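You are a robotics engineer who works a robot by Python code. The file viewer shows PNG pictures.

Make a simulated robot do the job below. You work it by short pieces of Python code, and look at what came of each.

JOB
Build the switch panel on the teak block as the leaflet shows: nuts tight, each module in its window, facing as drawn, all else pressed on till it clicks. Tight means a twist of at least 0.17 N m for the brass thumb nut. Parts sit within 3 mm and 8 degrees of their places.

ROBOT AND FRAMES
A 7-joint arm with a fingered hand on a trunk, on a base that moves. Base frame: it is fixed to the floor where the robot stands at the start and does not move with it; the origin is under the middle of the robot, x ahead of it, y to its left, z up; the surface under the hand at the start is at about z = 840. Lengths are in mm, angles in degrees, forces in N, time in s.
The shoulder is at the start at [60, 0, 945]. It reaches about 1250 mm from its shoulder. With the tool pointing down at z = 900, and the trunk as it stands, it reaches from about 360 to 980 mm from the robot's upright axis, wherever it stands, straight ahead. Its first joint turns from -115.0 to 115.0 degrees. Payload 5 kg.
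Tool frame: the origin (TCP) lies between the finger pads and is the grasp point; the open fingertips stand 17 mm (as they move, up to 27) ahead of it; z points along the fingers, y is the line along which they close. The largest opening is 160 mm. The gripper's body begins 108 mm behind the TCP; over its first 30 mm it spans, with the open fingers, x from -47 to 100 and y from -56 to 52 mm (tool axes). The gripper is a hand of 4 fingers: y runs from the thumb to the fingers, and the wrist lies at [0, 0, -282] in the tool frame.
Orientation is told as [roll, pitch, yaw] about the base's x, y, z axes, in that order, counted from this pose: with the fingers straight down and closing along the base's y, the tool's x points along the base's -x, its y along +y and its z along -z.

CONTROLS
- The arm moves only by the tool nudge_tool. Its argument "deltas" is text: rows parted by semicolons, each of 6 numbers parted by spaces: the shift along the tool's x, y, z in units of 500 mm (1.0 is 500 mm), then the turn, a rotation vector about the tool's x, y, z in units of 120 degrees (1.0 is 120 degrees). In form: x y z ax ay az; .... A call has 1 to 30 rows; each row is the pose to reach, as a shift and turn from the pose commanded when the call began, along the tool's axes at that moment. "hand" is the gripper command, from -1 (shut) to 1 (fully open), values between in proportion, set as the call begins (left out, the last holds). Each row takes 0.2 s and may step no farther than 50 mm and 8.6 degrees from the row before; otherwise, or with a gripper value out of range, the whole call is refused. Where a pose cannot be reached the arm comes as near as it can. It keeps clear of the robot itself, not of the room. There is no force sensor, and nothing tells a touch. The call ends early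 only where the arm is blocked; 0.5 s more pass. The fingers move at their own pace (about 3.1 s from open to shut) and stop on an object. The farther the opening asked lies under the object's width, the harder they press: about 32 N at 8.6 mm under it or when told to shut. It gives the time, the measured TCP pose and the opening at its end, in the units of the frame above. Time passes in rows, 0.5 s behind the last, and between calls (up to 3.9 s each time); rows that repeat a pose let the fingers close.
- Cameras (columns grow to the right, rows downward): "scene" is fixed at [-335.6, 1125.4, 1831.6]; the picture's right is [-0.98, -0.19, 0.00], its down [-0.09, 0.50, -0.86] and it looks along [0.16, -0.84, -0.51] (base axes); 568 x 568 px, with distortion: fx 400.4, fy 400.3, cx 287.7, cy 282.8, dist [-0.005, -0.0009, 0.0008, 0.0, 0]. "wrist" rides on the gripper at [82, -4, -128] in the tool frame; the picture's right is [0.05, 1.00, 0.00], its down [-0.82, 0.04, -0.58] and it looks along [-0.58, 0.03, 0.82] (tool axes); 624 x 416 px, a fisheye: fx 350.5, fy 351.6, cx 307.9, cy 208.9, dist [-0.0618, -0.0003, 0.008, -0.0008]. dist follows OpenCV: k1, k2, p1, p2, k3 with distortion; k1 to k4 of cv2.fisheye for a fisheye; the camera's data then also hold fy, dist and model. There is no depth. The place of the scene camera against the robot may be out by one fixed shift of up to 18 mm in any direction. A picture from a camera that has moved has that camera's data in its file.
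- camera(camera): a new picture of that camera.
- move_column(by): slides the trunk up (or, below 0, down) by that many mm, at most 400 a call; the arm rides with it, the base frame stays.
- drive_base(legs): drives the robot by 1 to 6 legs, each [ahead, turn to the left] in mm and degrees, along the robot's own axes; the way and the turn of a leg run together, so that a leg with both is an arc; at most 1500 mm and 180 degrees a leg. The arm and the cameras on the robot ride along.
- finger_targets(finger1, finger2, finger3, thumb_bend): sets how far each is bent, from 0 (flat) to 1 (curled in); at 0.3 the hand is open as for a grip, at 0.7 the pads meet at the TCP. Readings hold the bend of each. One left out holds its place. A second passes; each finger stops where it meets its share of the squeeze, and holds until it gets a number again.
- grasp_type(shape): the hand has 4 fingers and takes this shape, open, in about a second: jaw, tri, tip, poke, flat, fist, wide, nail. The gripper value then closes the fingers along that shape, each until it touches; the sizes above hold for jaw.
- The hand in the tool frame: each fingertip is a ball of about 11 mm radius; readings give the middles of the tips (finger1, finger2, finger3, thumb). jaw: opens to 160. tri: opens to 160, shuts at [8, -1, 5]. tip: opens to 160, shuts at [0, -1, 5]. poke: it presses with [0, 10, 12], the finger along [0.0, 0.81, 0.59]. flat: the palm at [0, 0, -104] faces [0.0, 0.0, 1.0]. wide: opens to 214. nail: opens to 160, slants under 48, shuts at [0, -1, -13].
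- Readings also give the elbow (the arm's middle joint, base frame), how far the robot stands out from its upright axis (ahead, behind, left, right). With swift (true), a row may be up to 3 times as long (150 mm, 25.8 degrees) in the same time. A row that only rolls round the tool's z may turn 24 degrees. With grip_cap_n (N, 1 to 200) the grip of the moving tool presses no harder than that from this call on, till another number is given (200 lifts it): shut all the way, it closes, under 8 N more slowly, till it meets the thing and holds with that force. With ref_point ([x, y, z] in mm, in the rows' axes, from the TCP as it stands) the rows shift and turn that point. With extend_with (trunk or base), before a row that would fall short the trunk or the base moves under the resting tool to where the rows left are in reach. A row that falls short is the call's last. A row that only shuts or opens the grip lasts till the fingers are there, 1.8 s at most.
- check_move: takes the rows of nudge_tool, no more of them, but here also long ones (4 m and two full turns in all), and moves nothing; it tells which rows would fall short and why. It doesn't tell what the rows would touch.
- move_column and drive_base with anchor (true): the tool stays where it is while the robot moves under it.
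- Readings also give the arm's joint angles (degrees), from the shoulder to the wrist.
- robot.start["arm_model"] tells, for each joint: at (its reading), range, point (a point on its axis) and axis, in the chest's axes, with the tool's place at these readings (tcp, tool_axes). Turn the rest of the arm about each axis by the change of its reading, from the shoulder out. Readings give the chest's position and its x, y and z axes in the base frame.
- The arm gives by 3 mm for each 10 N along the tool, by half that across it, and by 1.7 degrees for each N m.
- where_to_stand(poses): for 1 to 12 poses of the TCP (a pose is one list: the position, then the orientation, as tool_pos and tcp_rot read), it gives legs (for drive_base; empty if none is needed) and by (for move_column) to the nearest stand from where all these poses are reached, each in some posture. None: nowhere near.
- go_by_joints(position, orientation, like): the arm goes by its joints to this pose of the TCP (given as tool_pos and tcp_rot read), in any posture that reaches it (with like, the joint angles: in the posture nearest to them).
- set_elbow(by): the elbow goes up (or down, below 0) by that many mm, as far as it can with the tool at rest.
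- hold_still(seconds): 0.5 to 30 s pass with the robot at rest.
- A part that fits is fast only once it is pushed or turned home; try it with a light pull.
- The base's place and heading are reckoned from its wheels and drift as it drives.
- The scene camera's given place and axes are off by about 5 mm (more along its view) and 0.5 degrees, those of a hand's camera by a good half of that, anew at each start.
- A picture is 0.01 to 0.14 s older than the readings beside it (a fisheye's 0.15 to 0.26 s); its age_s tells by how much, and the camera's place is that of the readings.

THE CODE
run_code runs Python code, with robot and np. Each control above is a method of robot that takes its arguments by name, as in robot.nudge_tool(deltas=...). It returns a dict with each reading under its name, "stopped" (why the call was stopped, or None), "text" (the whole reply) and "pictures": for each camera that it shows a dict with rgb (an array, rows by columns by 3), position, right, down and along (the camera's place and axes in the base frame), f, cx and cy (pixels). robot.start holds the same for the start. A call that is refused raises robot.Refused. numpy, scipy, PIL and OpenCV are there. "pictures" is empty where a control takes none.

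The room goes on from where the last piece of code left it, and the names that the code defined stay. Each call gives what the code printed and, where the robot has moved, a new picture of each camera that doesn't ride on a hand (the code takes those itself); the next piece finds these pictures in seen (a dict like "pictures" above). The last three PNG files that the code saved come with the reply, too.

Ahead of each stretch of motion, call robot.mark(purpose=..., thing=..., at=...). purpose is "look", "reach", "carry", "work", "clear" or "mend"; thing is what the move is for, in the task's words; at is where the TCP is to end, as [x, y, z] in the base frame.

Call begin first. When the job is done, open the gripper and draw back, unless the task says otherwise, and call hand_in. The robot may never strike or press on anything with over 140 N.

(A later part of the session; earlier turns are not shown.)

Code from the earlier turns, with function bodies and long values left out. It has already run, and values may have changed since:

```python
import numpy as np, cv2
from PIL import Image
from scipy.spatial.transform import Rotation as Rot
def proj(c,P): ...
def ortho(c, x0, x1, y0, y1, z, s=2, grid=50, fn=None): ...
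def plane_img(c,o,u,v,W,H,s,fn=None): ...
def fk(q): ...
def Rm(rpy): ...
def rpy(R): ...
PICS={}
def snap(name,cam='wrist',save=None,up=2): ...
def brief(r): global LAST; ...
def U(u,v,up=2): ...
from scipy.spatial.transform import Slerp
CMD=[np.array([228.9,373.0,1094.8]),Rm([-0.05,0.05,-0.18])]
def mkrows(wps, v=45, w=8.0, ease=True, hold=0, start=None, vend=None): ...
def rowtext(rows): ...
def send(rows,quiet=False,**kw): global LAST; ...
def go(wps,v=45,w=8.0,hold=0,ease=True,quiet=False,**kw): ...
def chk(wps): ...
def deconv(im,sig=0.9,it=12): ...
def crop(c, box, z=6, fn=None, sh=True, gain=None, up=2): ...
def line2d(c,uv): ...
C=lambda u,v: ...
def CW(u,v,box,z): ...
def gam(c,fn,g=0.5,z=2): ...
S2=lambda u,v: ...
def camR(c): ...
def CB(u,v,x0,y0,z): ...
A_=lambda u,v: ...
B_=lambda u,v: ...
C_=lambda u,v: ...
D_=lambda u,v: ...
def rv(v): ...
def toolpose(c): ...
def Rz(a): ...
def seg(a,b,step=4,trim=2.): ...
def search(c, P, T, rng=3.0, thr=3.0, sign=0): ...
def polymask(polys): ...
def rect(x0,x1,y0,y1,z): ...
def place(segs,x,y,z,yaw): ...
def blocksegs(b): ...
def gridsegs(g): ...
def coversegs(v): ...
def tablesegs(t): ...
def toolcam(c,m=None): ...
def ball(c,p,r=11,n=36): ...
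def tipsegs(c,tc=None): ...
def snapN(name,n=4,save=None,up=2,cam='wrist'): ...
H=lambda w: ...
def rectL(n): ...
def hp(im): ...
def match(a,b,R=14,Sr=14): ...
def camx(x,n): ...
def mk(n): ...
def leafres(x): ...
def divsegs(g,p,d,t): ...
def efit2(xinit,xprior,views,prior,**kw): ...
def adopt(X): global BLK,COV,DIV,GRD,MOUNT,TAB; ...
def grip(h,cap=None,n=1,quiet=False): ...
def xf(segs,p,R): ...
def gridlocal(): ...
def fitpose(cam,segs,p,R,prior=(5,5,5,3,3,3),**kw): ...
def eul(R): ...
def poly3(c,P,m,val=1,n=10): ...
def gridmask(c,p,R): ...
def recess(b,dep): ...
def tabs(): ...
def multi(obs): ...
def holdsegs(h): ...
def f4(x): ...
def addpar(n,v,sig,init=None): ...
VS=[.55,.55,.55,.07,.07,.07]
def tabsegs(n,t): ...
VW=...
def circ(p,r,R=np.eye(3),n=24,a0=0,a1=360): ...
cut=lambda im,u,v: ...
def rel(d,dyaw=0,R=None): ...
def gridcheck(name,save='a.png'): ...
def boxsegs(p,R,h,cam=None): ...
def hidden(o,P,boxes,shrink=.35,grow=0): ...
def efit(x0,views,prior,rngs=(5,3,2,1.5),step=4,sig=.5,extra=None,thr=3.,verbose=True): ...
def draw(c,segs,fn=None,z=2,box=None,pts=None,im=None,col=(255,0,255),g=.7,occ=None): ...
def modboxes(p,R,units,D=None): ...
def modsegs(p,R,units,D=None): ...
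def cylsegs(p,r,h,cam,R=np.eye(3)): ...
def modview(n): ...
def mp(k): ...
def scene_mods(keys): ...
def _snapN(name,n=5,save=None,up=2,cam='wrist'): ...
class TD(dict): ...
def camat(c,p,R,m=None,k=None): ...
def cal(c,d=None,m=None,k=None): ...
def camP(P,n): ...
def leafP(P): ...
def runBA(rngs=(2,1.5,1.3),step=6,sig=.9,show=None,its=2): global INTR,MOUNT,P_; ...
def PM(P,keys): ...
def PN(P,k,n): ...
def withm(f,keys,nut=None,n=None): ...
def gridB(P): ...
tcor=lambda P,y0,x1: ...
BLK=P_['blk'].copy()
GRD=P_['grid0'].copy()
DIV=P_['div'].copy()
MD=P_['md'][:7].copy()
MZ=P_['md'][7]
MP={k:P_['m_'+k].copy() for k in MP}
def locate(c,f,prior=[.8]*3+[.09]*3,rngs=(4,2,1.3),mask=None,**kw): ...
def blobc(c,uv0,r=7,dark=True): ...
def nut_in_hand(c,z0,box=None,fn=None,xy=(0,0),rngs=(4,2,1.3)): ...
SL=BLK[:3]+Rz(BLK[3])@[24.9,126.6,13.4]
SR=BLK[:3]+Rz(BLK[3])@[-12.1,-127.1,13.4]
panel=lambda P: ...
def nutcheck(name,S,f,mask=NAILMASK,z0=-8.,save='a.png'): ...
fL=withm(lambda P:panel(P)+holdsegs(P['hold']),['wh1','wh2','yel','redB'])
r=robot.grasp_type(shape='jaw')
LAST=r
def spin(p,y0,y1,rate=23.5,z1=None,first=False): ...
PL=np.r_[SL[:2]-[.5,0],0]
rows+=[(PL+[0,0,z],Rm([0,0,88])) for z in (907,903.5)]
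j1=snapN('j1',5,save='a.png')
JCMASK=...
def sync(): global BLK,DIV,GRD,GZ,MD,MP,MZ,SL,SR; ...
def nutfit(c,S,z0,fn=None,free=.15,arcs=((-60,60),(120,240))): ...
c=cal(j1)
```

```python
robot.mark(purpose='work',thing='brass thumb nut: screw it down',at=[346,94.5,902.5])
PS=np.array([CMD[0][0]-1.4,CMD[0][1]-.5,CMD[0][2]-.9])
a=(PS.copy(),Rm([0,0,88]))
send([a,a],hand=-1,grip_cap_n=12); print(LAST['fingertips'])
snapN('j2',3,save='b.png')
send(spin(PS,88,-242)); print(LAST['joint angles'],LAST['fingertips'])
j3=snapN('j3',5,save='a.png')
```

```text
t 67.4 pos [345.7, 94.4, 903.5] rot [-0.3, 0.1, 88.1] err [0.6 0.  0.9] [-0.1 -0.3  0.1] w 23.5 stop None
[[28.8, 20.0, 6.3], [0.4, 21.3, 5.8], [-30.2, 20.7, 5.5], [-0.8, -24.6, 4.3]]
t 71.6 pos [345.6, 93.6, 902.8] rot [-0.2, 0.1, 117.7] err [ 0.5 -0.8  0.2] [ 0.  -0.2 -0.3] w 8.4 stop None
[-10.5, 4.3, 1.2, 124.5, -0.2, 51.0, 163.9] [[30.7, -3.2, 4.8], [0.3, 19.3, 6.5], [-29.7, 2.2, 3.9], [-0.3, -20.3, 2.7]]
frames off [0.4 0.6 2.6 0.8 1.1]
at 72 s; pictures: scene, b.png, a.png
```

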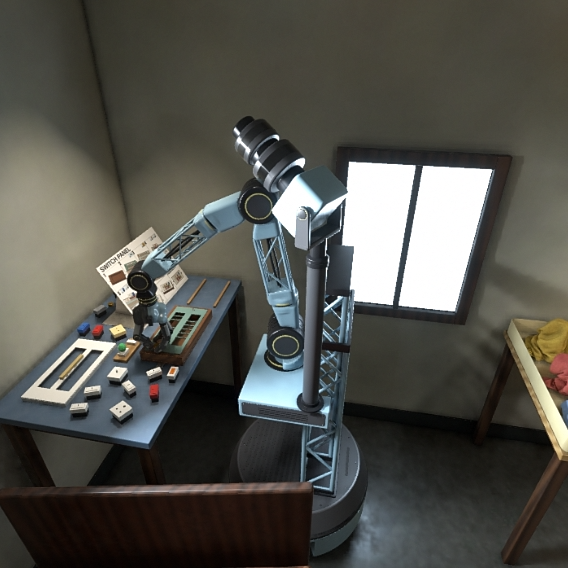

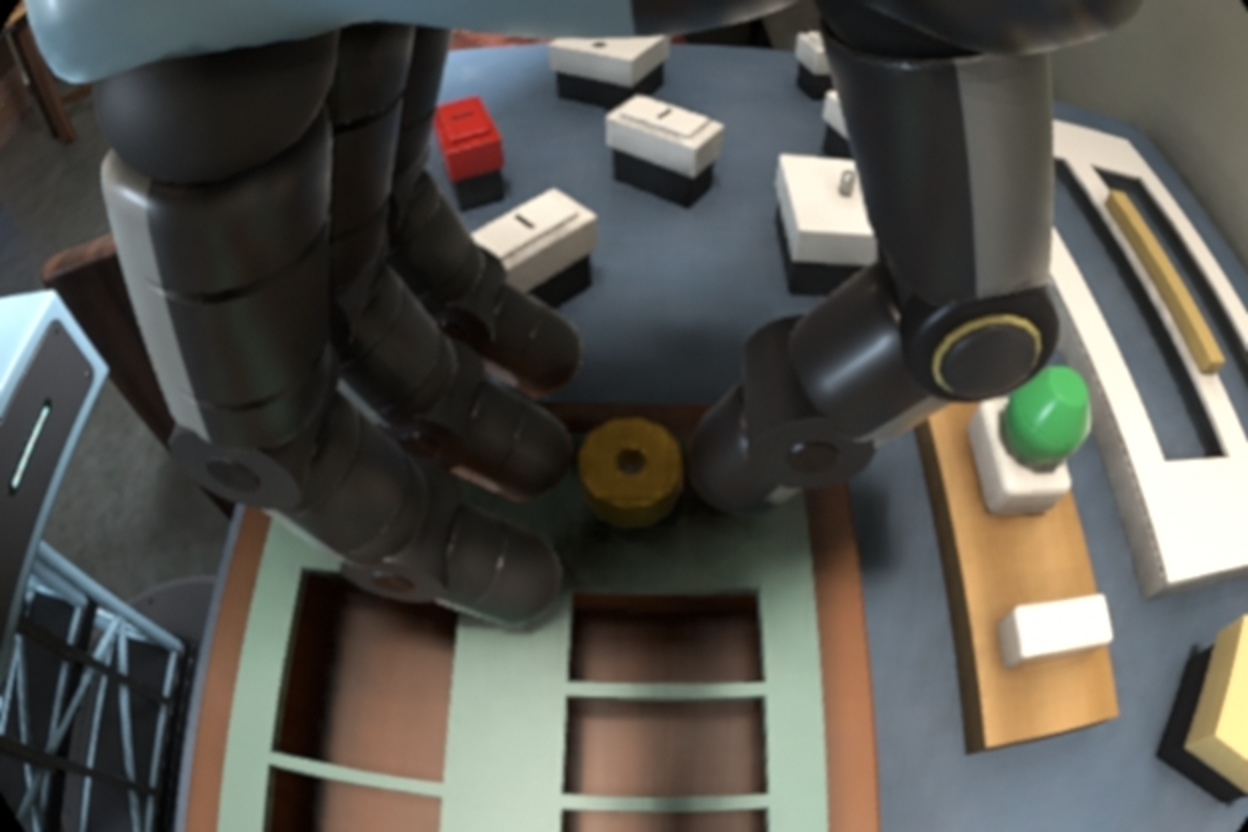

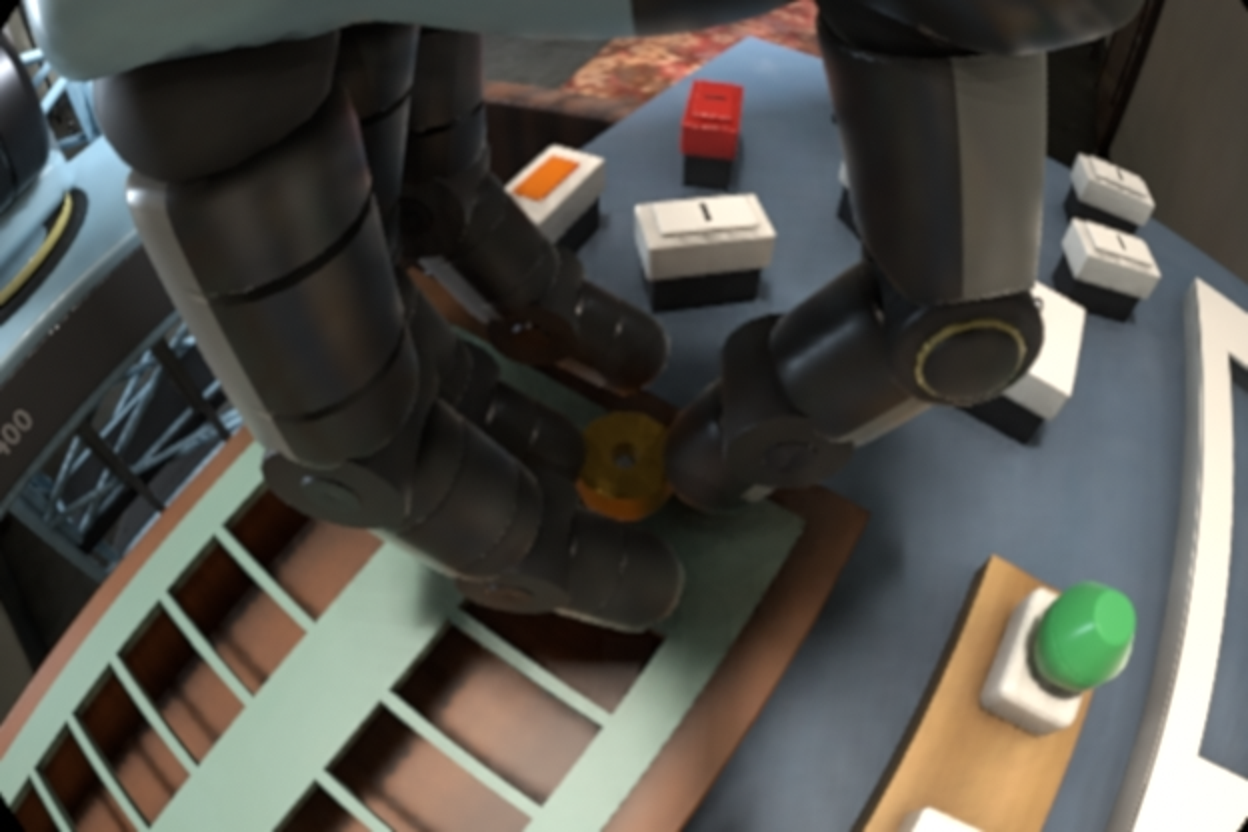

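```python
JFMASK=JCMASK|polymask([[(400,0),(495,0),(500,170),(590,270),(680,330),(700,620),(640,645),(430,600),(250,500),(200,300)],[(660,420),(720,320),(860,250),(900,480),(680,520)]])
fS=withm(lambda P:panel(P)+holdsegs(P['hold']),['wh1','redA','wh3','wh4','org'])
c=locate(j3,fS,mask=JFMASK); print(j3['true'][0]-SL)
nutfit(c,SL,894,'a.png',arcs=((-50,50),(130,230)));
```

```text
n,med|r| [(211, 0.49)]
vis-cmd [ 1.58 -1.03  1.28] [ 0.09 -0.19 -0.17] sd [0.13 0.1  0.14]
[-0.01 -1.36 12.25]
nut [346.58  94.66 896.18  11.88   9.22] top above grid 14.27
at 72 s; pictures: a.png
```

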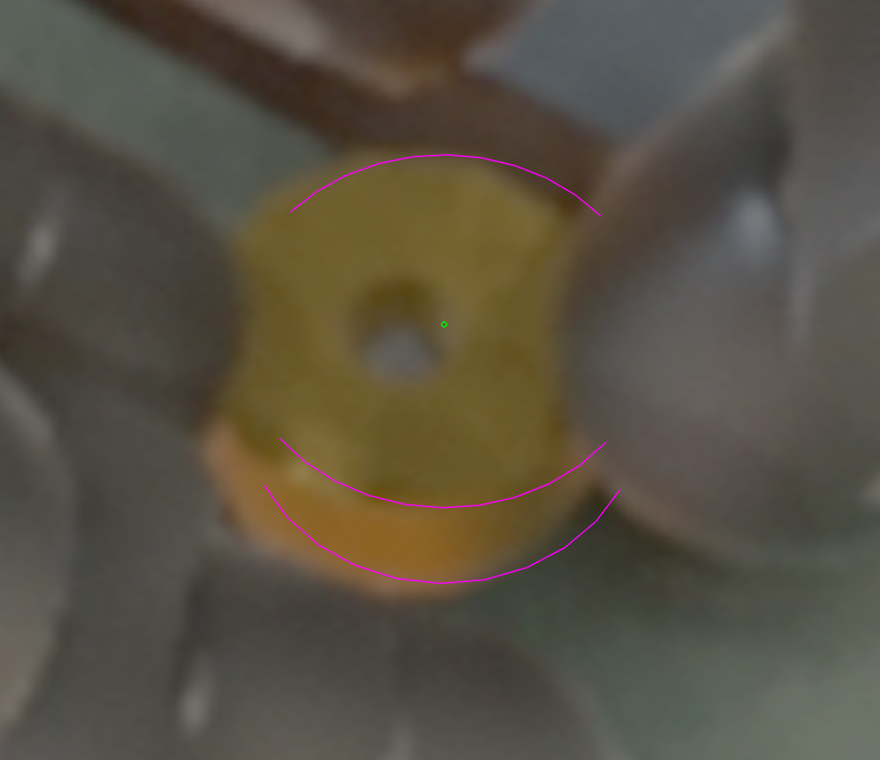

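```python
c=locate(j3,fS,mask=JFMASK,rngs=(9,6,4,2,1.3),prior=[1.5]*3+[.3]*3); print(j3['true'][0]-SL,j3['d'])
nutfit(c,SL,894,'a.png',arcs=((-50,50),(130,230)));
s,oc=fS(P_); draw(c,s,'b.png',occ=oc); print(j3['position'],j3['tool_pos'],j3['age_s'])
```

```text
n,med|r| [(396, 0.38)]
vis-cmd [ 0.64  1.19 -0.03] [-0.31 -0.98  2.24] sd [0.17 0.1  0.15]
[-0.95  0.87 10.93] [-0.64  2.24 -0.6  -0.36 -0.83  2.43]
nut [346.67  94.75 896.08  11.8    9.09] top above grid 14.17
[ 388.3   22.7 1031.2] [345.6, 93.6, 902.8] 0.184
at 72 s; pictures: a.png, b.png
```

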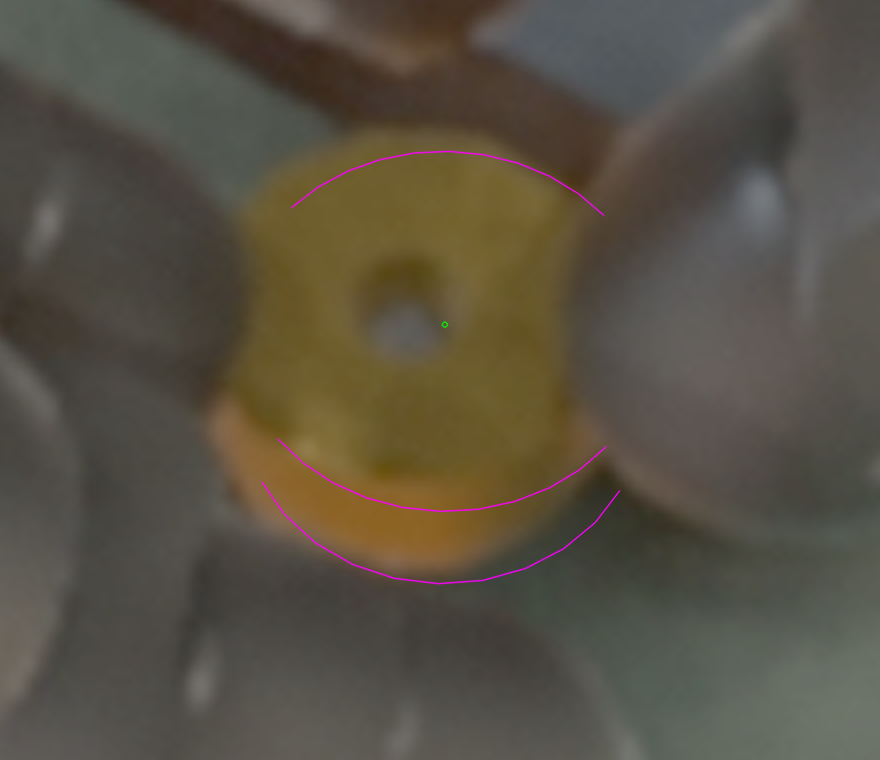

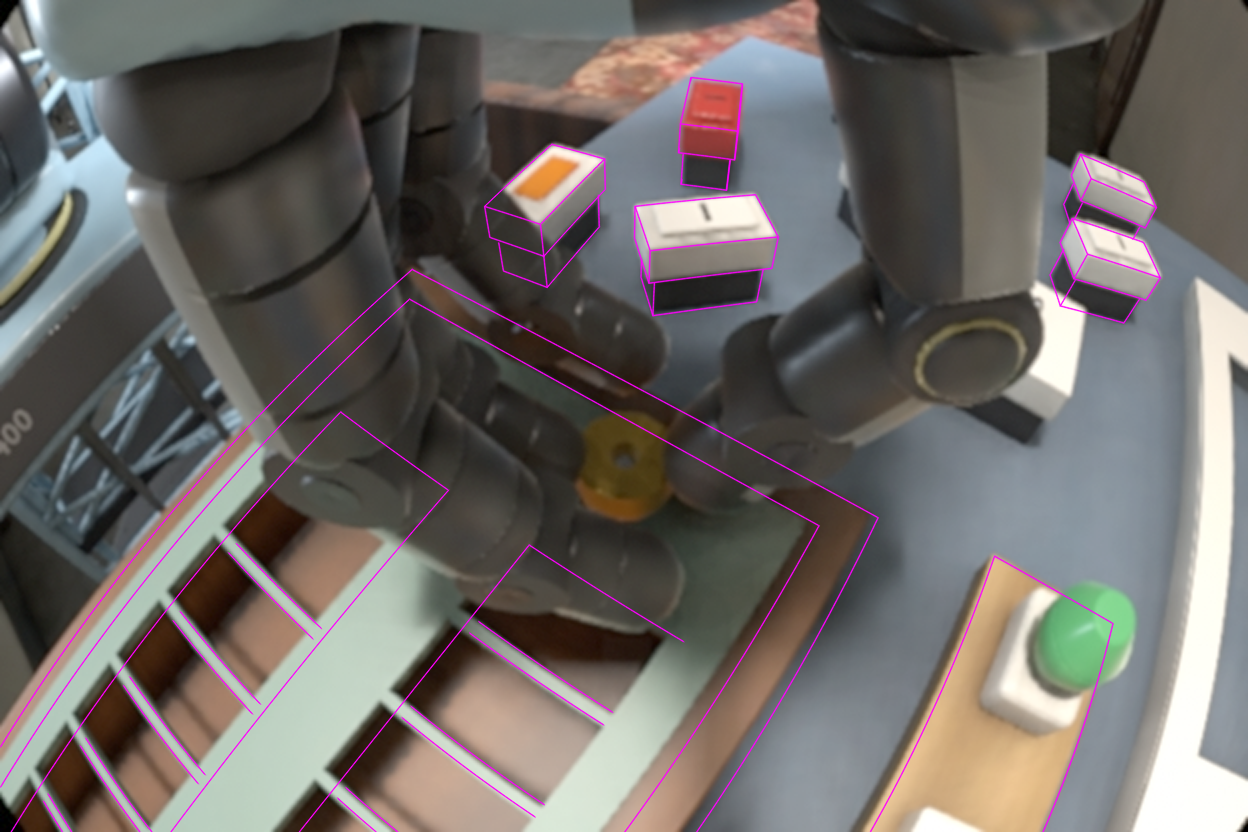

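```python
j4=snapN('j4',5,save='c.png')
print(np.abs(j4['rgb'].astype(float)-j3['rgb']).mean(),j4['position'],j4['age_s'])
c=locate(j4,fS,mask=JFMASK,rngs=(9,6,4,2,1.3),prior=[1.5]*3+[.3]*3); print(j4['true'][0]-SL,j4['d'])
s,oc=fS(P_); draw(c,s,'b.png',occ=oc)
c=locate(j3,withm(lambda P:holdsegs(P['hold']),['wh1','redA','wh3','wh4','org']),rngs=(9,6,4,2,1.3),prior=[1.5]*3+[.3]*3); print(j3['d'])
draw(c,s,'a.png',occ=oc);
```

```text
3.035215318869165 [ 388.3   22.7 1031.2] 0.184
n,med|r| [(414, 0.34)]
vis-cmd [ 1.1   1.26 -0.26] [-0.25 -0.86  2.39] sd [0.12 0.09 0.13]
[-0.49  0.93 10.71] [-0.18  2.31 -0.83 -0.3  -0.71  2.58]
n,med|r| [(338, 0.26)]
vis-cmd [ 2.6  -0.14  0.18] [-0.03 -0.55  2.63] sd [0.23 0.21 0.23]
[ 1.32  0.91 -0.4  -0.08 -0.41  2.82]
at 72 s; pictures: c.png, b.png, a.png
```

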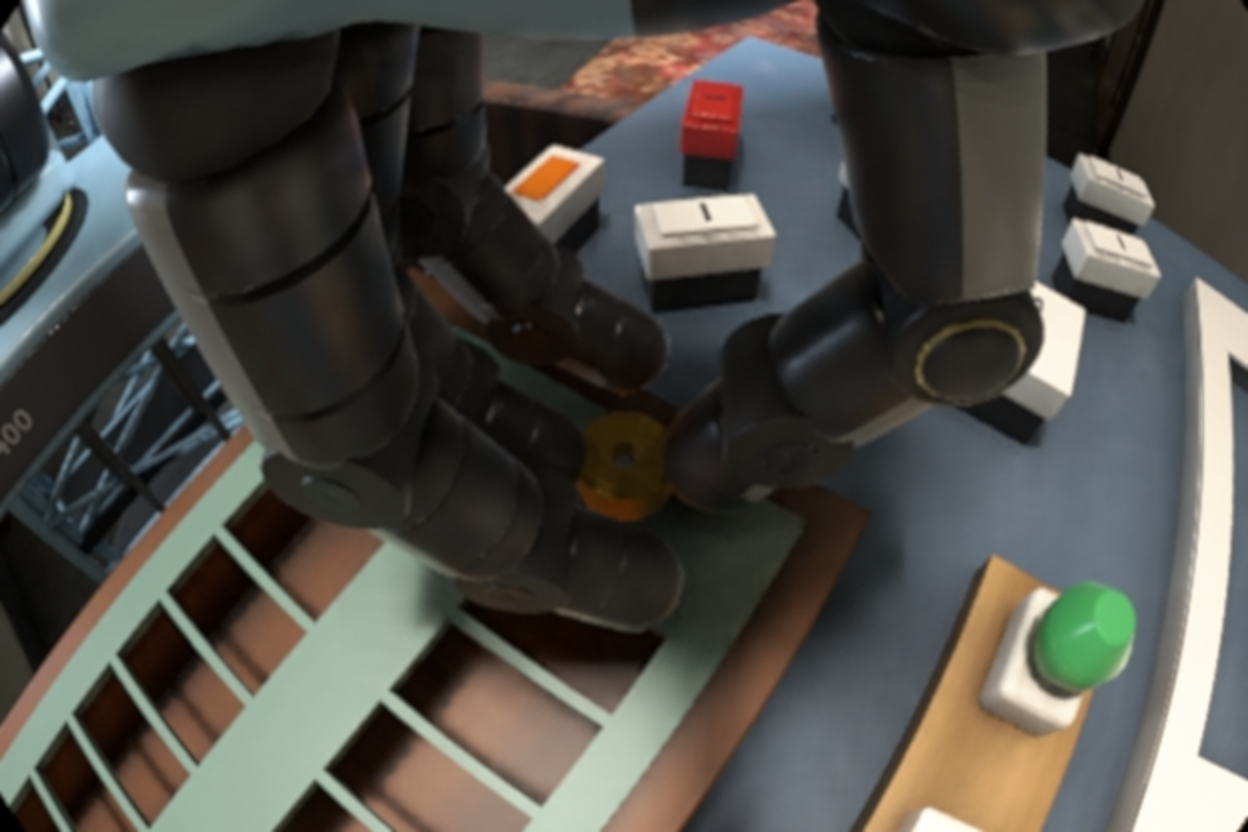

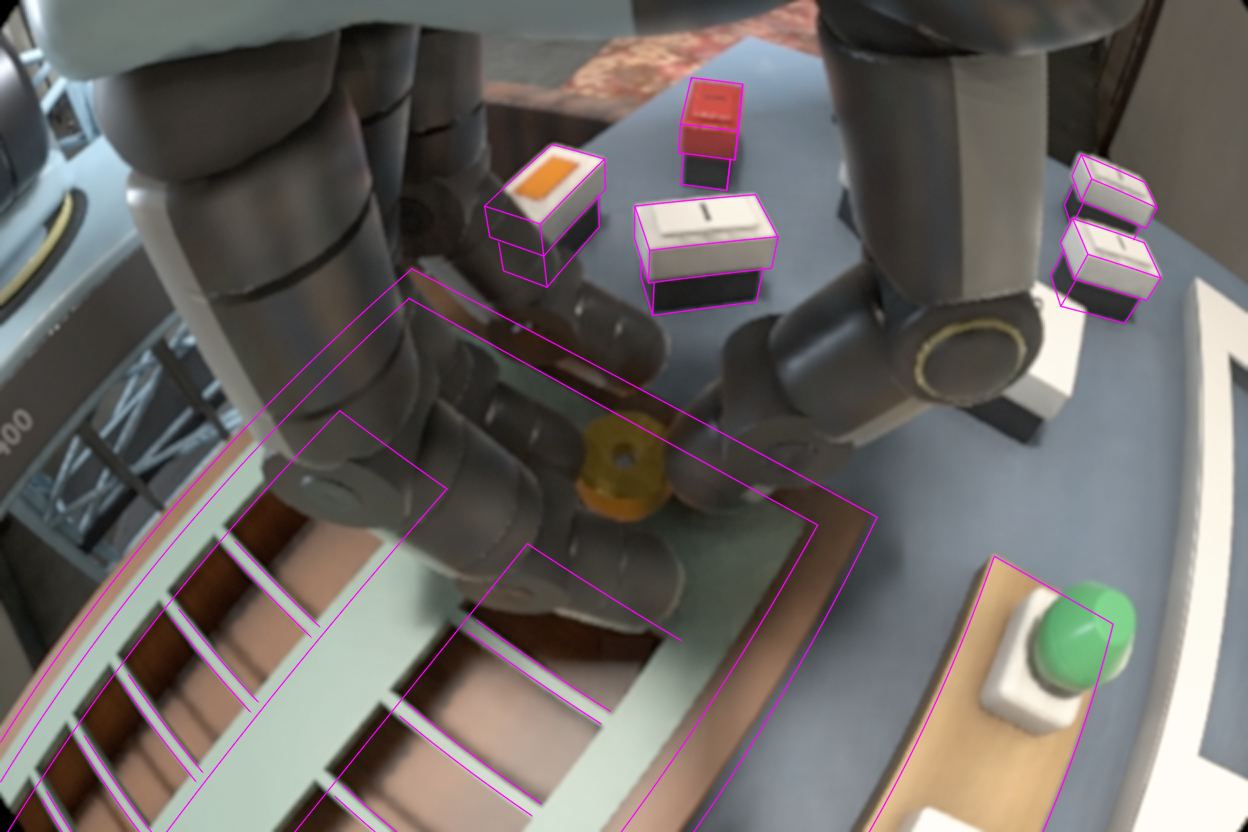

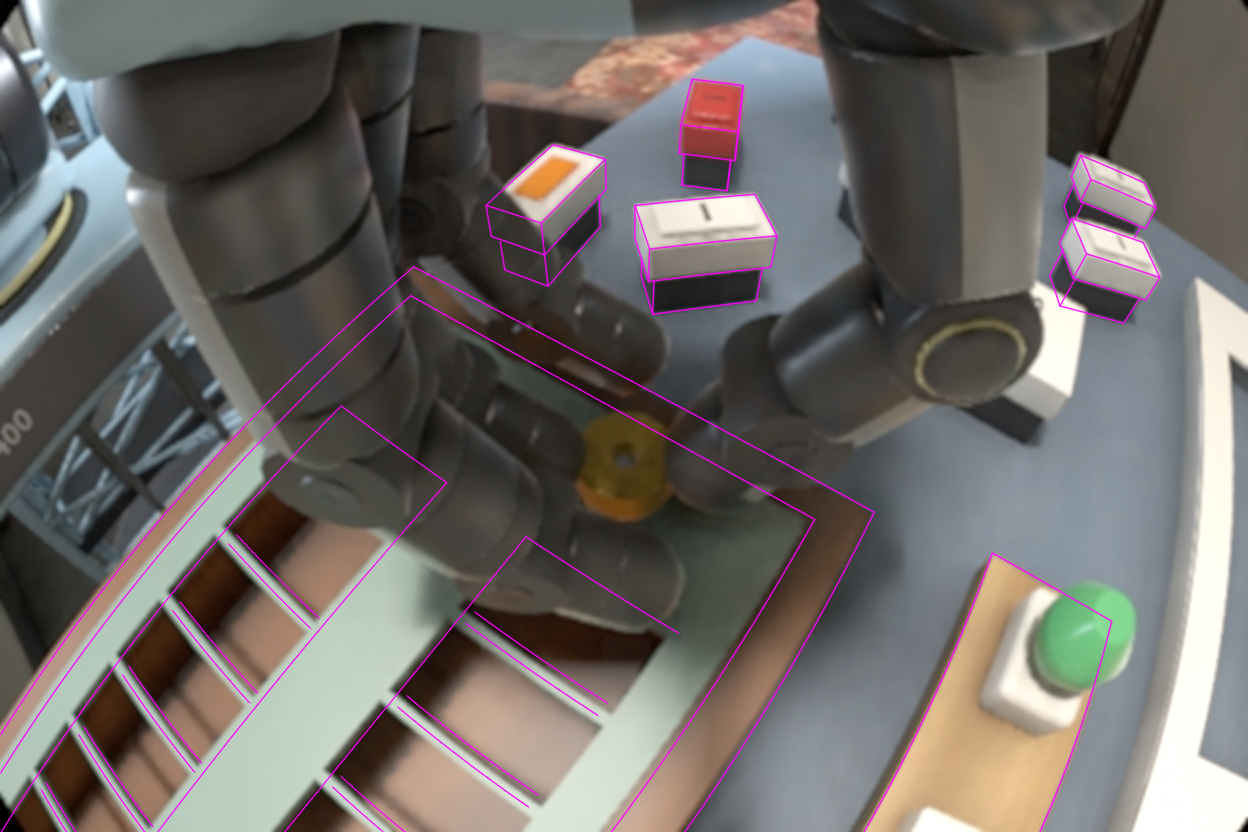

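```python
LASTSTEP=[np.zeros(3),np.zeros(3)]
_send=send
def send(rows,quiet=False,**kw):
    pp=[(CMD[0].copy(),CMD[1].copy())]*2+list(rows); dp=np.zeros(3); dr=np.zeros(3)
    for w_,(a,b) in zip((.115,.012),((pp[-2],pp[-1]),(pp[-3],pp[-2]))):
        dp+=w_*(b[0]-a[0]); dr+=w_*np.degrees(Rot.from_matrix(b[1]@a[1].T).as_rotvec())
    LASTSTEP[:]=[dp,dr]
    return _send(rows,quiet,**kw)
def snapN(name,n=4,save=None,up=2,cam='wrist'):
    c=_snapN(name,n,save,up,cam); c['cmd']=(CMD[0].copy(),CMD[1].copy())
    if cam=='wrist':
        p,R=toolpose(c); c['tp']=(p-LASTSTEP[0],rv(-LASTSTEP[1])@R)
    return c
def mkrows(wps,v=45,w=8.0,ease=True,hold=0,start=None):
    p0,Ra=start or CMD
    P=[np.array(p0,float)]+[np.array(p,float) for p,_ in wps]; Rs=[Ra]+[R if np.ndim(R)==2 else Rm(R) for _,R in wps]
    L=[0]
    for i in range(1,len(P)):
        a=np.degrees(Rot.from_matrix(Rs[i-1].T@Rs[i]).magnitude())
        L.append(L[-1]+max(np.linalg.norm(P[i]-P[i-1])/v,a/w,1e-6))
    L=np.array(L); T=L[-1]
    if ease and T>1.3:
        n=max(0,int(np.ceil(T-1.15))); st=np.r_[.5,np.ones(n),.53,.12]
    else:
        n=max(1,int(np.ceil(T-1e-6))); st=np.ones(n)
    s=np.clip(np.cumsum(st)/st.sum()*T,0,T)
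    sl=Slerp(L,Rot.from_matrix(np.array(Rs)))
    out=[(np.array([np.interp(t,L,[p[k] for p in P]) for k in range(3)]),sl(t).as_matrix()) for t in s]
    return out+[out[-1]]*hold
here=lambda:(CMD[0].copy(),CMD[1].copy())
def unwind(P,y0,y1,op=36):
    up=P+[0,0,2.5]
    rows=[(P+[0,0,1],Rm([0,0,y0]))]*2+[(up,Rm([0,0,y0]))]+spin(up,y0,y1-3)+[(P+[0,0,.5],Rm([0,0,y1-.3])),(P.copy(),Rm([0,0,y1]))]
    return send(rows,hand=H(op))
unwind(PS,-242,88)
j5=snapN('j5',5,save='b.png')
fJ=withm(lambda P:panel(P)+holdsegs(P['hold']),['wh1','wh2','redA','dim','sock'])
c=locate(j5,fJ,mask=JCMASK); print(j5['true'][0]-SL)
nutfit(c,SL,893,'a.png');
```

```text
t 76.5 pos [345.2, 93.8, 901.9] rot [-0.1, 0.0, 88.3] err [ 0.1 -0.6 -0.7] [-0.  -0.1  0.3] w 35.1 stop None
frames off [2.5 1.3 1.1 0.2 3.5]
n,med|r| [(541, 0.25)]
vis-cmd [ 2.48  1.79 -0.72] [-0.1  -0.02  0.35] sd [0.08 0.06 0.09]
[ 0.89  1.46 10.24]
nut [346.92  94.71 895.57  11.81   9.51] top above grid 13.66
at 77 s; pictures: scene, b.png, a.png
```

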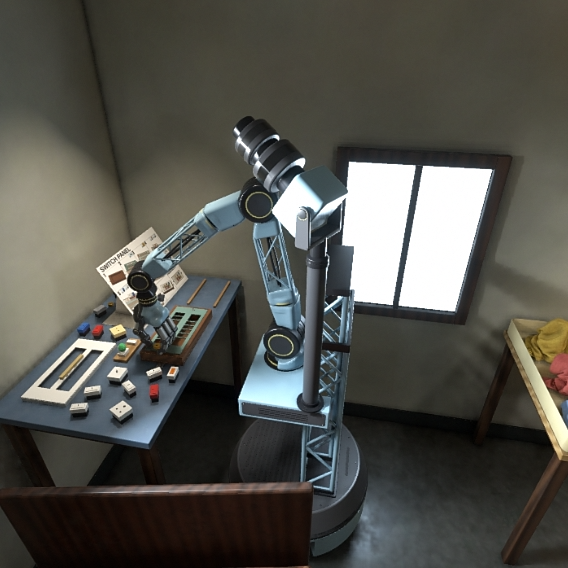

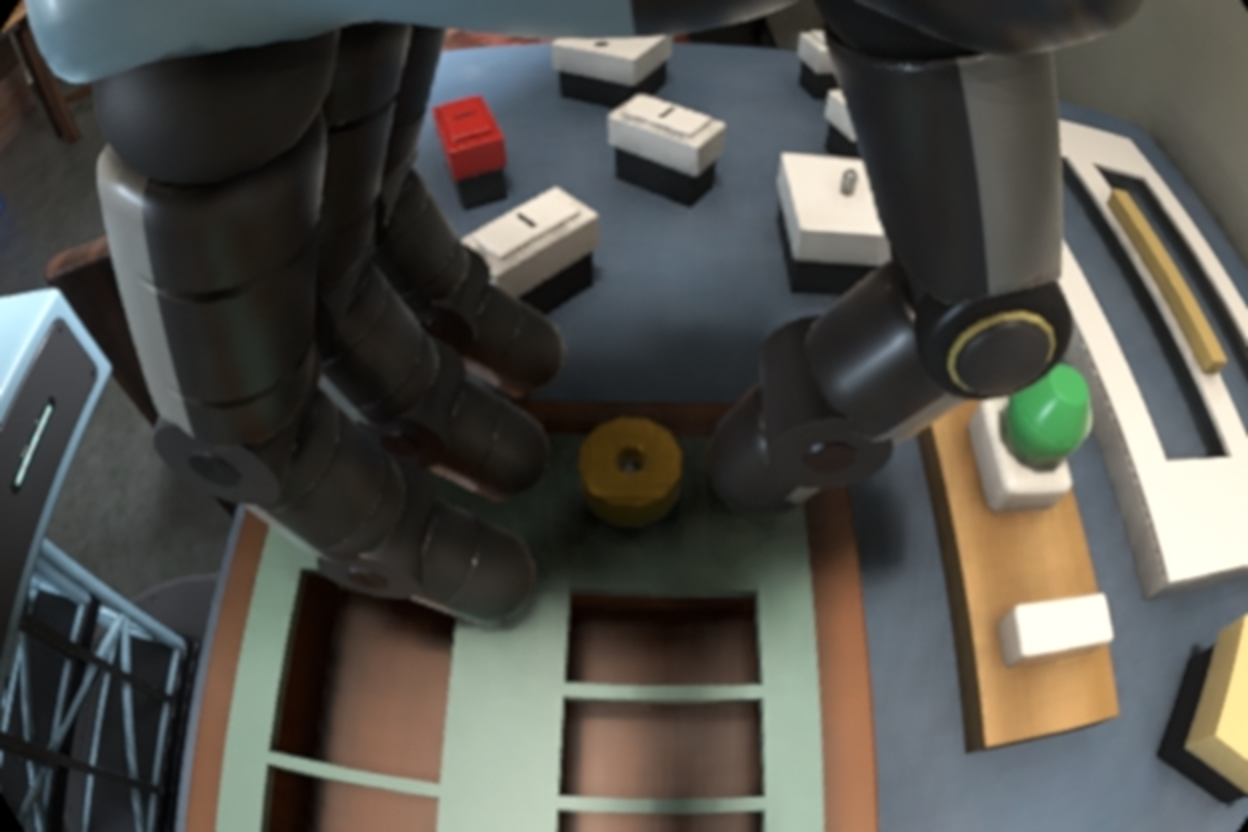

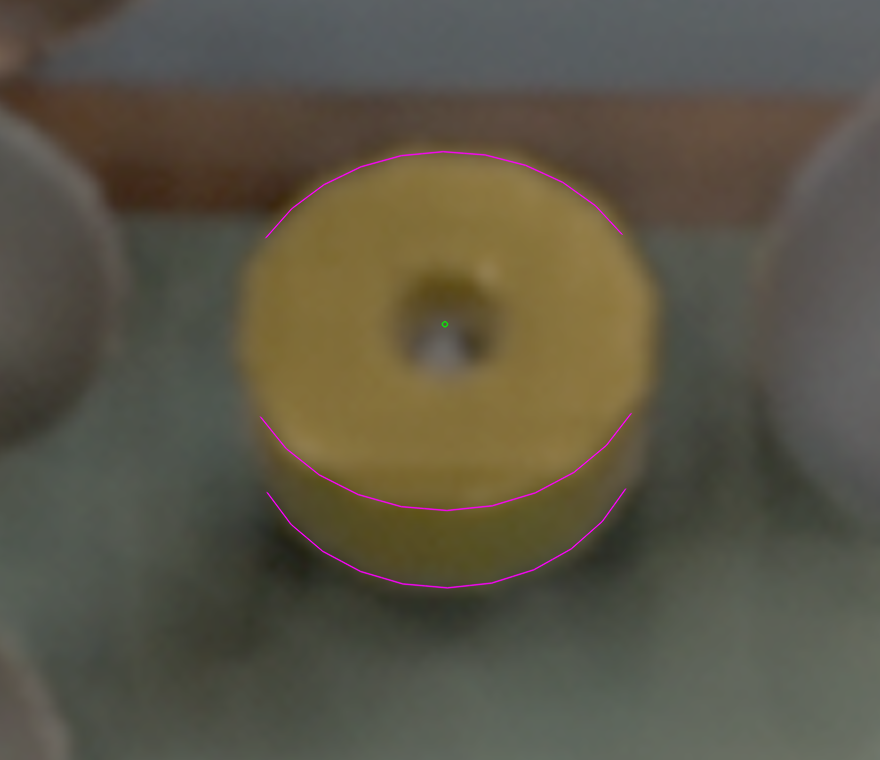

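```python
for n in('j1','j2','j5'):
    cc=PICS[n]; c=locate(cc,panel,mask=JCMASK,rngs=(3,2,1.3),step=2); print(cc['true'][0]-SL); nutfit(c,SL,895,free=.05)
ims=[]
for n in('j1','j2','j5'):
    c=cal(PICS[n]); im=ortho(c,SL[0]-20,SL[0]+20,SL[1]-25,SL[1]+20,895,s=10,grid=0); im=np.rot90(im,-1)
    im=np.clip(im.astype(float)*(150/im[150:300,130:270].mean((0,1)).max()),0,255).astype(np.uint8); im=np.ascontiguousarray(im)
    for r in range(0,450,50): cv2.line(im,(0,r),(400,r),(0,255,255),1)
    ims.append(im)
Image.fromarray(np.hstack(ims)).save('a.png')
```

```text
n,med|r| [(354, 0.13)]
vis-cmd [2.36 0.61 0.34] [ 0.09 -0.1   0.16] sd [0.08 0.06 0.11]
[ 2.17  0.79 12.2 ]
nut [346.69  94.68 895.08  11.93   9.52] top above grid 13.17
n,med|r| [(219, 0.35)]
vis-cmd [1.81 1.11 1.5 ] [-0.07 -0.13 -0.04] sd [0.11 0.07 0.16]
[ 0.22  0.79 12.46]
nut [346.6   94.68 896.35  11.98   9.59] top above grid 14.44
n,med|r| [(186, 0.2)]
vis-cmd [1.77 1.51 1.22] [-0.03 -0.07  0.16] sd [0.11 0.06 0.16]
[ 0.18  1.19 12.18]
nut [346.57  94.68 897.07  11.87   9.46] top above grid 15.17
at 77 s; pictures: a.png
```

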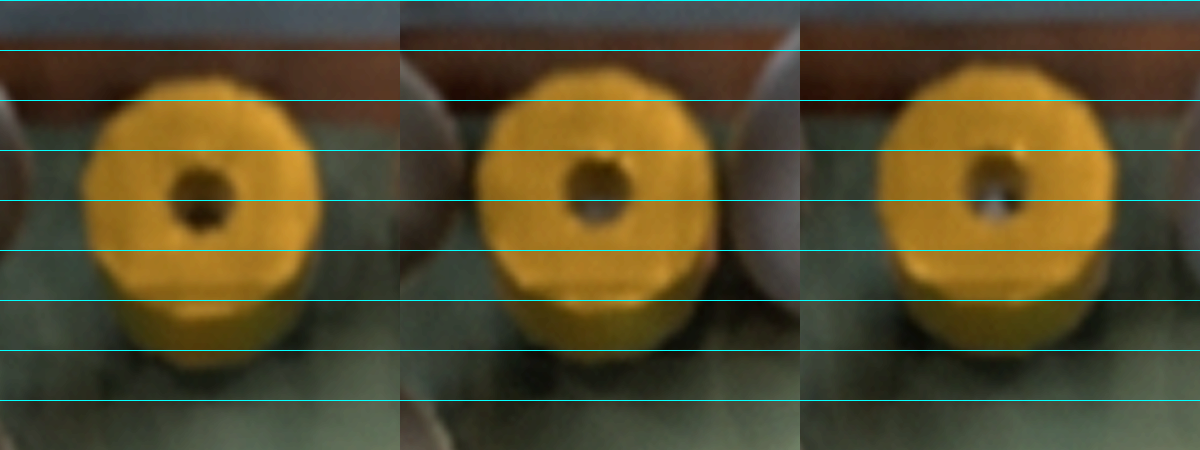

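```python
def samples(c,segs,oc,step):
    A=np.array(segs,float); Ls=np.linalg.norm(A[:,1]-A[:,0],axis=1)
    ts=[seg(a,b,step,min(1.5,.25*l)) for (a,b),l in zip(segs,Ls)]
    ix=np.concatenate([np.full(len(t),i) for i,t in enumerate(ts)]); t=np.concatenate(ts)[:,None]
    P=A[ix,0]*(1-t)+A[ix,1]*t; T=(A[ix,1]-A[ix,0])/Ls[ix,None]
    ok=np.ones(len(P),bool)
    if oc: ok&=~hidden(c['position'],P,oc)
    uv=proj(c,P); ok&=(uv[:,0]>-8)&(uv[:,0]<632)&(uv[:,1]>-8)&(uv[:,1]<424)
    return P[ok],T[ok]
def gnfit(fun,x0,prior,rngs,xp=None,thr=2.5,sig=.9):
    # fun(x)->(cam,P,T)
    x=np.array(x0,float); prior=np.array(prior,float); xp=np.zeros(len(x)) if xp is None else xp
    for rng in rngs:
        c,P,T=fun(x); e,n,ok=search(c,P,T,rng,thr); e=e[ok];n=n[ok]
        def f(x): c,P,T=fun(x); return ((proj(c,P[ok])-e)*n).sum(1)
        r=f(x); J=np.array([(f(x+1e-3*np.eye(len(x))[i])-r)/1e-3 for i in range(len(x))]).T
        dx=np.zeros(len(x))
        for it in range(5):
            w=1/(1+((r+J@dx)/max(.45,rng/4))**2)/sig**2
            Hh=J.T@(J*w[:,None])+np.diag(1/prior**2); dx=-np.linalg.solve(Hh,J.T@(w*r)+(x-xp)/prior**2)
        x=x+dx; r=r+J@dx
    return x,np.sqrt(np.diag(np.linalg.inv(Hh))),np.exp(-.5*(r/.5)**2).sum(),len(r),np.median(np.abs(r))
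def locate(c,f,prior=[1.]*3+[.1]*3,mask=None,step=3,quiet=False,**kw):
    if mask is not None: c['mask']=mask
    o=f(P_); s,oc=o if isinstance(o,tuple) else (o,None)
    P,T=samples(cal(c,np.zeros(6)),s,oc,step); best=None
    for st in [(0,0,0),(2,0,0),(-2,0,0),(0,2,0),(0,-2,0),(0,0,2),(0,0,-2),(1.5,1.5,0),(1.5,-1.5,0),(-1.5,1.5,0),(-1.5,-1.5,0)]:
        o=gnfit(lambda x:(cal(c,x),P,T),np.r_[st,0,0,0],prior,(4,2.5,1.5,1.3))
        if best is None or o[2]>best[2]: best=o
    x=best[0]; c['d']=x; c['true']=(c['tp'][0]+x[:3],rv(x[3:])@c['tp'][1])
    if not quiet: print('vis-cmd',c['true'][0]-c['cmd'][0],np.degrees(Rot.from_matrix(c['true'][1]@c['cmd'][1].T).as_rotvec()),'sd',best[1][:3],'score %.0f/%d %.2f'%best[2:])
    return cal(c)
for n in('j1','j2','j5'):
    for f in (panel,fJ):
        cc=PICS[n]; c=locate(cc,f,mask=JCMASK); print(n,cc['true'][0]-SL); nutfit(c,SL,895,free=.05)
s,oc=fJ(P_); draw(cal(j5),s,'a.png',occ=oc);
```

```text
vis-cmd [2.38 0.62 0.34] [ 0.09 -0.08  0.15] sd [0.09 0.07 0.13] score 217/241 0.13
j1 [ 2.19  0.8  12.2 ]
nut [346.69  94.68 895.09  11.93   9.52] top above grid 13.18
vis-cmd [2.35 0.64 0.25] [ 0.03 -0.03  0.2 ] sd [0.06 0.05 0.07] score 647/760 0.17
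j1 [ 2.15  0.82 12.12]
nut [346.68  94.68 895.03  11.92   9.53] top above grid 13.12
vis-cmd [ 2.4   1.37 -0.36] [ 0.03 -0.23  0.04] sd [0.09 0.07 0.13] score 211/239 0.18
j2 [ 0.8   1.05 10.61]
nut [346.7   94.68 894.98  11.93   9.53] top above grid 13.07
vis-cmd [ 2.37  1.36 -0.37] [ 0.02 -0.2   0.08] sd [0.06 0.05 0.07] score 634/761 0.21
j2 [ 0.78  1.04 10.59]
nut [346.7   94.68 894.94  11.93   9.54] top above grid 13.03
vis-cmd [ 2.92  1.72 -0.27] [-0.04 -0.03  0.24] sd [0.09 0.07 0.15] score 188/234 0.22
j5 [ 1.33  1.39 10.69]
nut [346.72  94.69 895.85  11.86   9.25] top above grid 13.94
vis-cmd [ 2.71  1.8  -0.65] [-0.13  0.08  0.41] sd [0.06 0.05 0.07] score 595/756 0.25
j5 [ 1.12  1.48 10.31]
nut [346.74  94.69 895.65  11.81   9.33] top above grid 13.74
at 77 s; pictures: a.png
```

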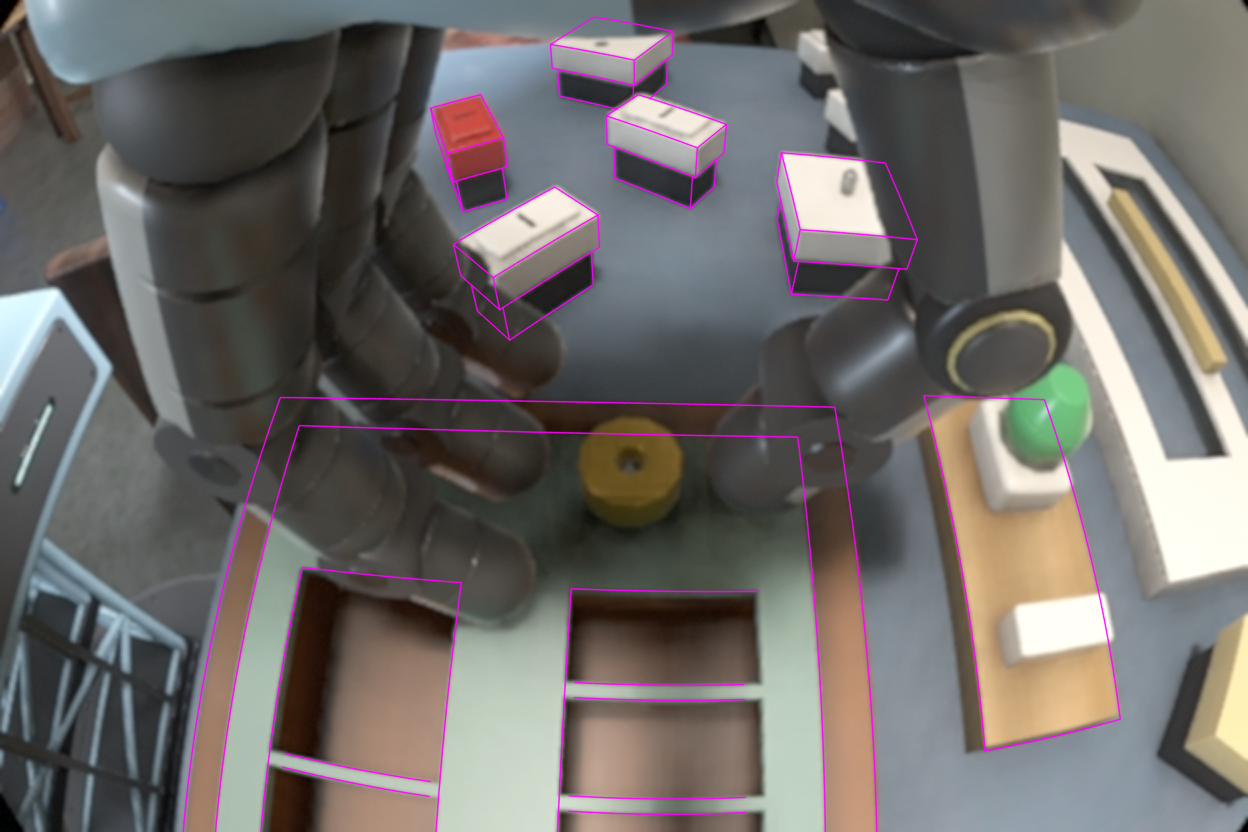

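```python
def turn(P,y0,y1,cap=15,dz=2.,sink=0.):
    a=(P+[0,0,dz],Rm([0,0,y0]))
    rows=[a,a,a,(P.copy(),Rm([0,0,y0]))]+spin(P,y0,y1+3,z1=P[2]-sink)+[(P-[0,0,sink],Rm([0,0,y1+.3])),(P-[0,0,sink],Rm([0,0,y1]))]
    r=send(rows,hand=-1,grip_cap_n=cap); print(r['fingertips'],r['joint angles'][-1]); return r
PS=PS+[-.5,-.6,0.3]
turn(PS,88,-243)
j6=snapN('j6',5,save='b.png')
c=locate(j6,fS,mask=JFMASK); print(j6['true'][0]-SL)
nutfit(c,SL,894,'a.png',arcs=((-50,50),(130,230)));
```

```text
t 81.5 pos [345.8, 90.8, 909.1] rot [-0.3, 0.4, 116.9] err [ 1.2 -3.   6.2] [-0.2 -0.4 -0.1] w 4.6 stop None
[[30.1, 4.2, 4.8], [0.5, 15.0, 5.6], [-30.2, 3.7, 5.0], [-0.3, -12.1, 1.0]] 164.8
frames off [ 1.4  7.4  0.9 10.   0.2]
vis-cmd [ 2.95 -0.25  5.97] [-0.11 -0.62  0.86] sd [0.06 0.07 0.07] score 532/712 0.32
[ 0.86 -1.17 17.24]
nut [346.6   94.68 894.72  11.82   9.35] top above grid 12.82
at 82 s; pictures: scene, b.png, a.png
```

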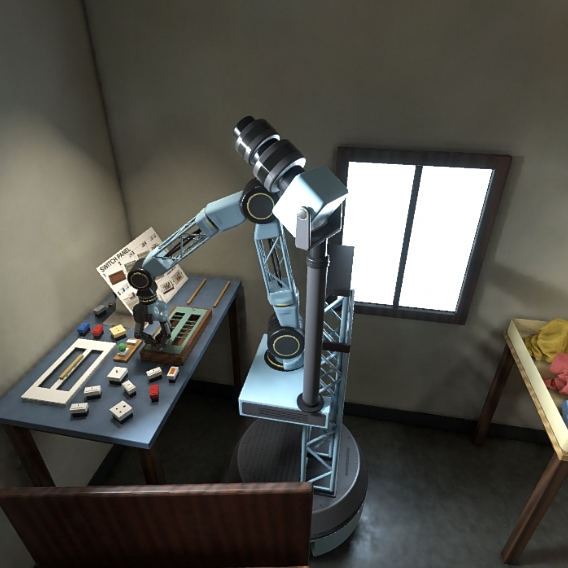

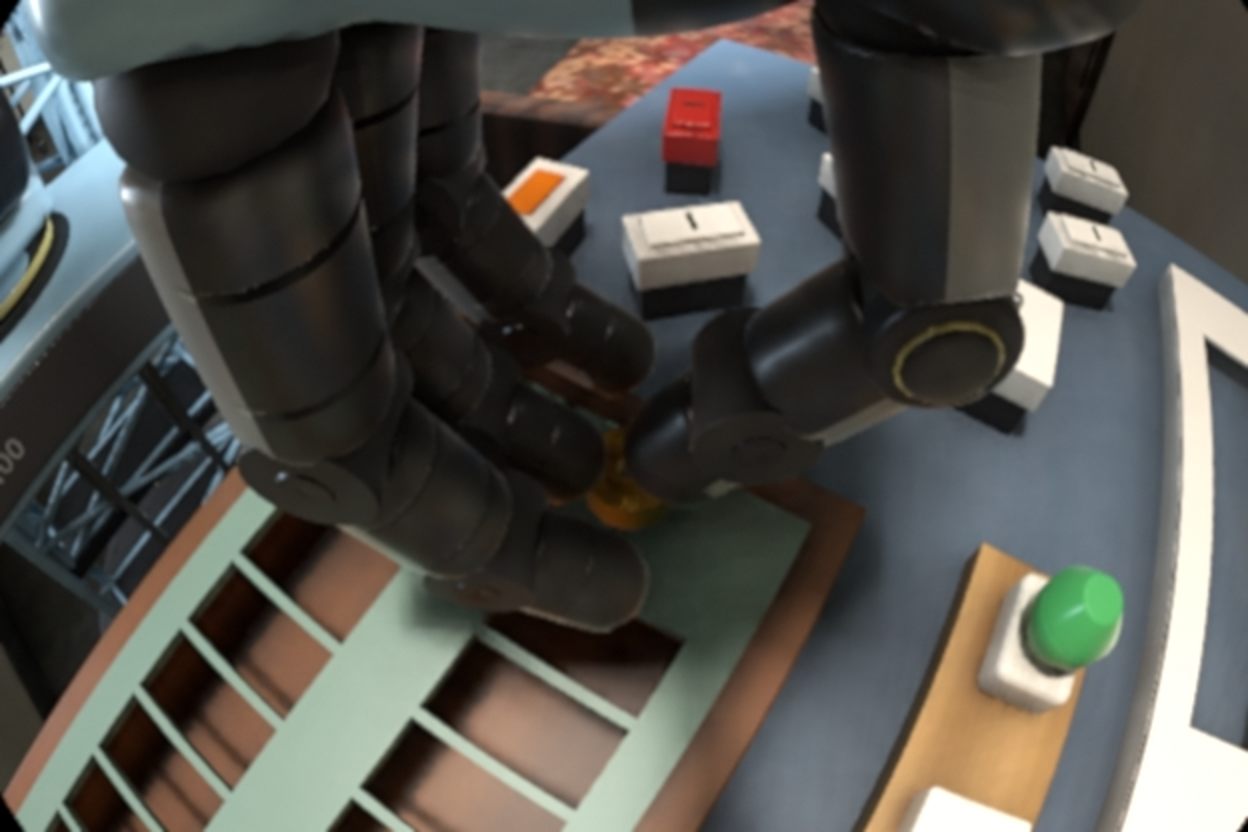

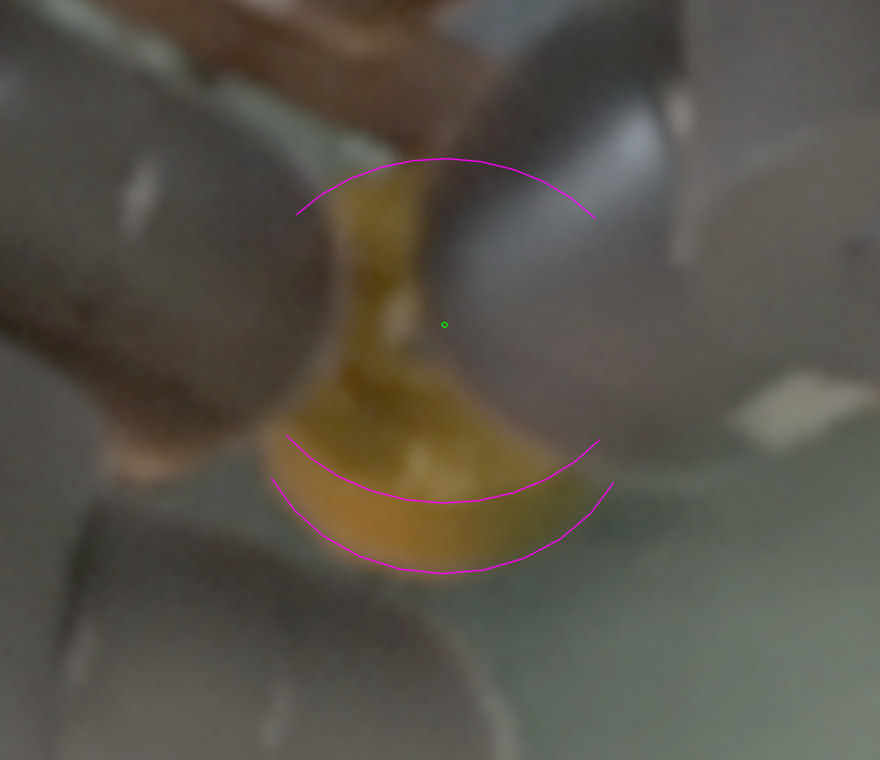

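```python
a=rel([0,0,5]); b=rel([0,0,3])
send([a,a,a,b,b],hand=H(38))
j7=snapN('j7',5,save='b.png')
c=locate(j7,fS,mask=JCMASK); print(j7['true'][0]-SL)
nutfit(c,SL,894,'a.png',free=.05); nutfit(c,SL,894,free=2);
```

```text
t 83.0 pos [344.6, 93.6, 904.2] rot [-0.2, -0.1, 116.8] err [ 0.  -0.2 -1.7] [ 0.2 -0.1 -0.2] w 44.1 stop None
frames off [9.6 1.1 7.6 3.3 0.2]
vis-cmd [ 1.97  2.35 -1.29] [ 0.11 -0.41 -0.06] sd [0.06 0.06 0.06] score 605/758 0.26
[-0.12  1.43 12.97]
nut [346.64  94.68 895.49  11.81   9.16] top above grid 13.59
nut [346.3   95.2  894.46  11.89   9.22] top above grid 12.55
at 83 s; pictures: scene, b.png, a.png
```

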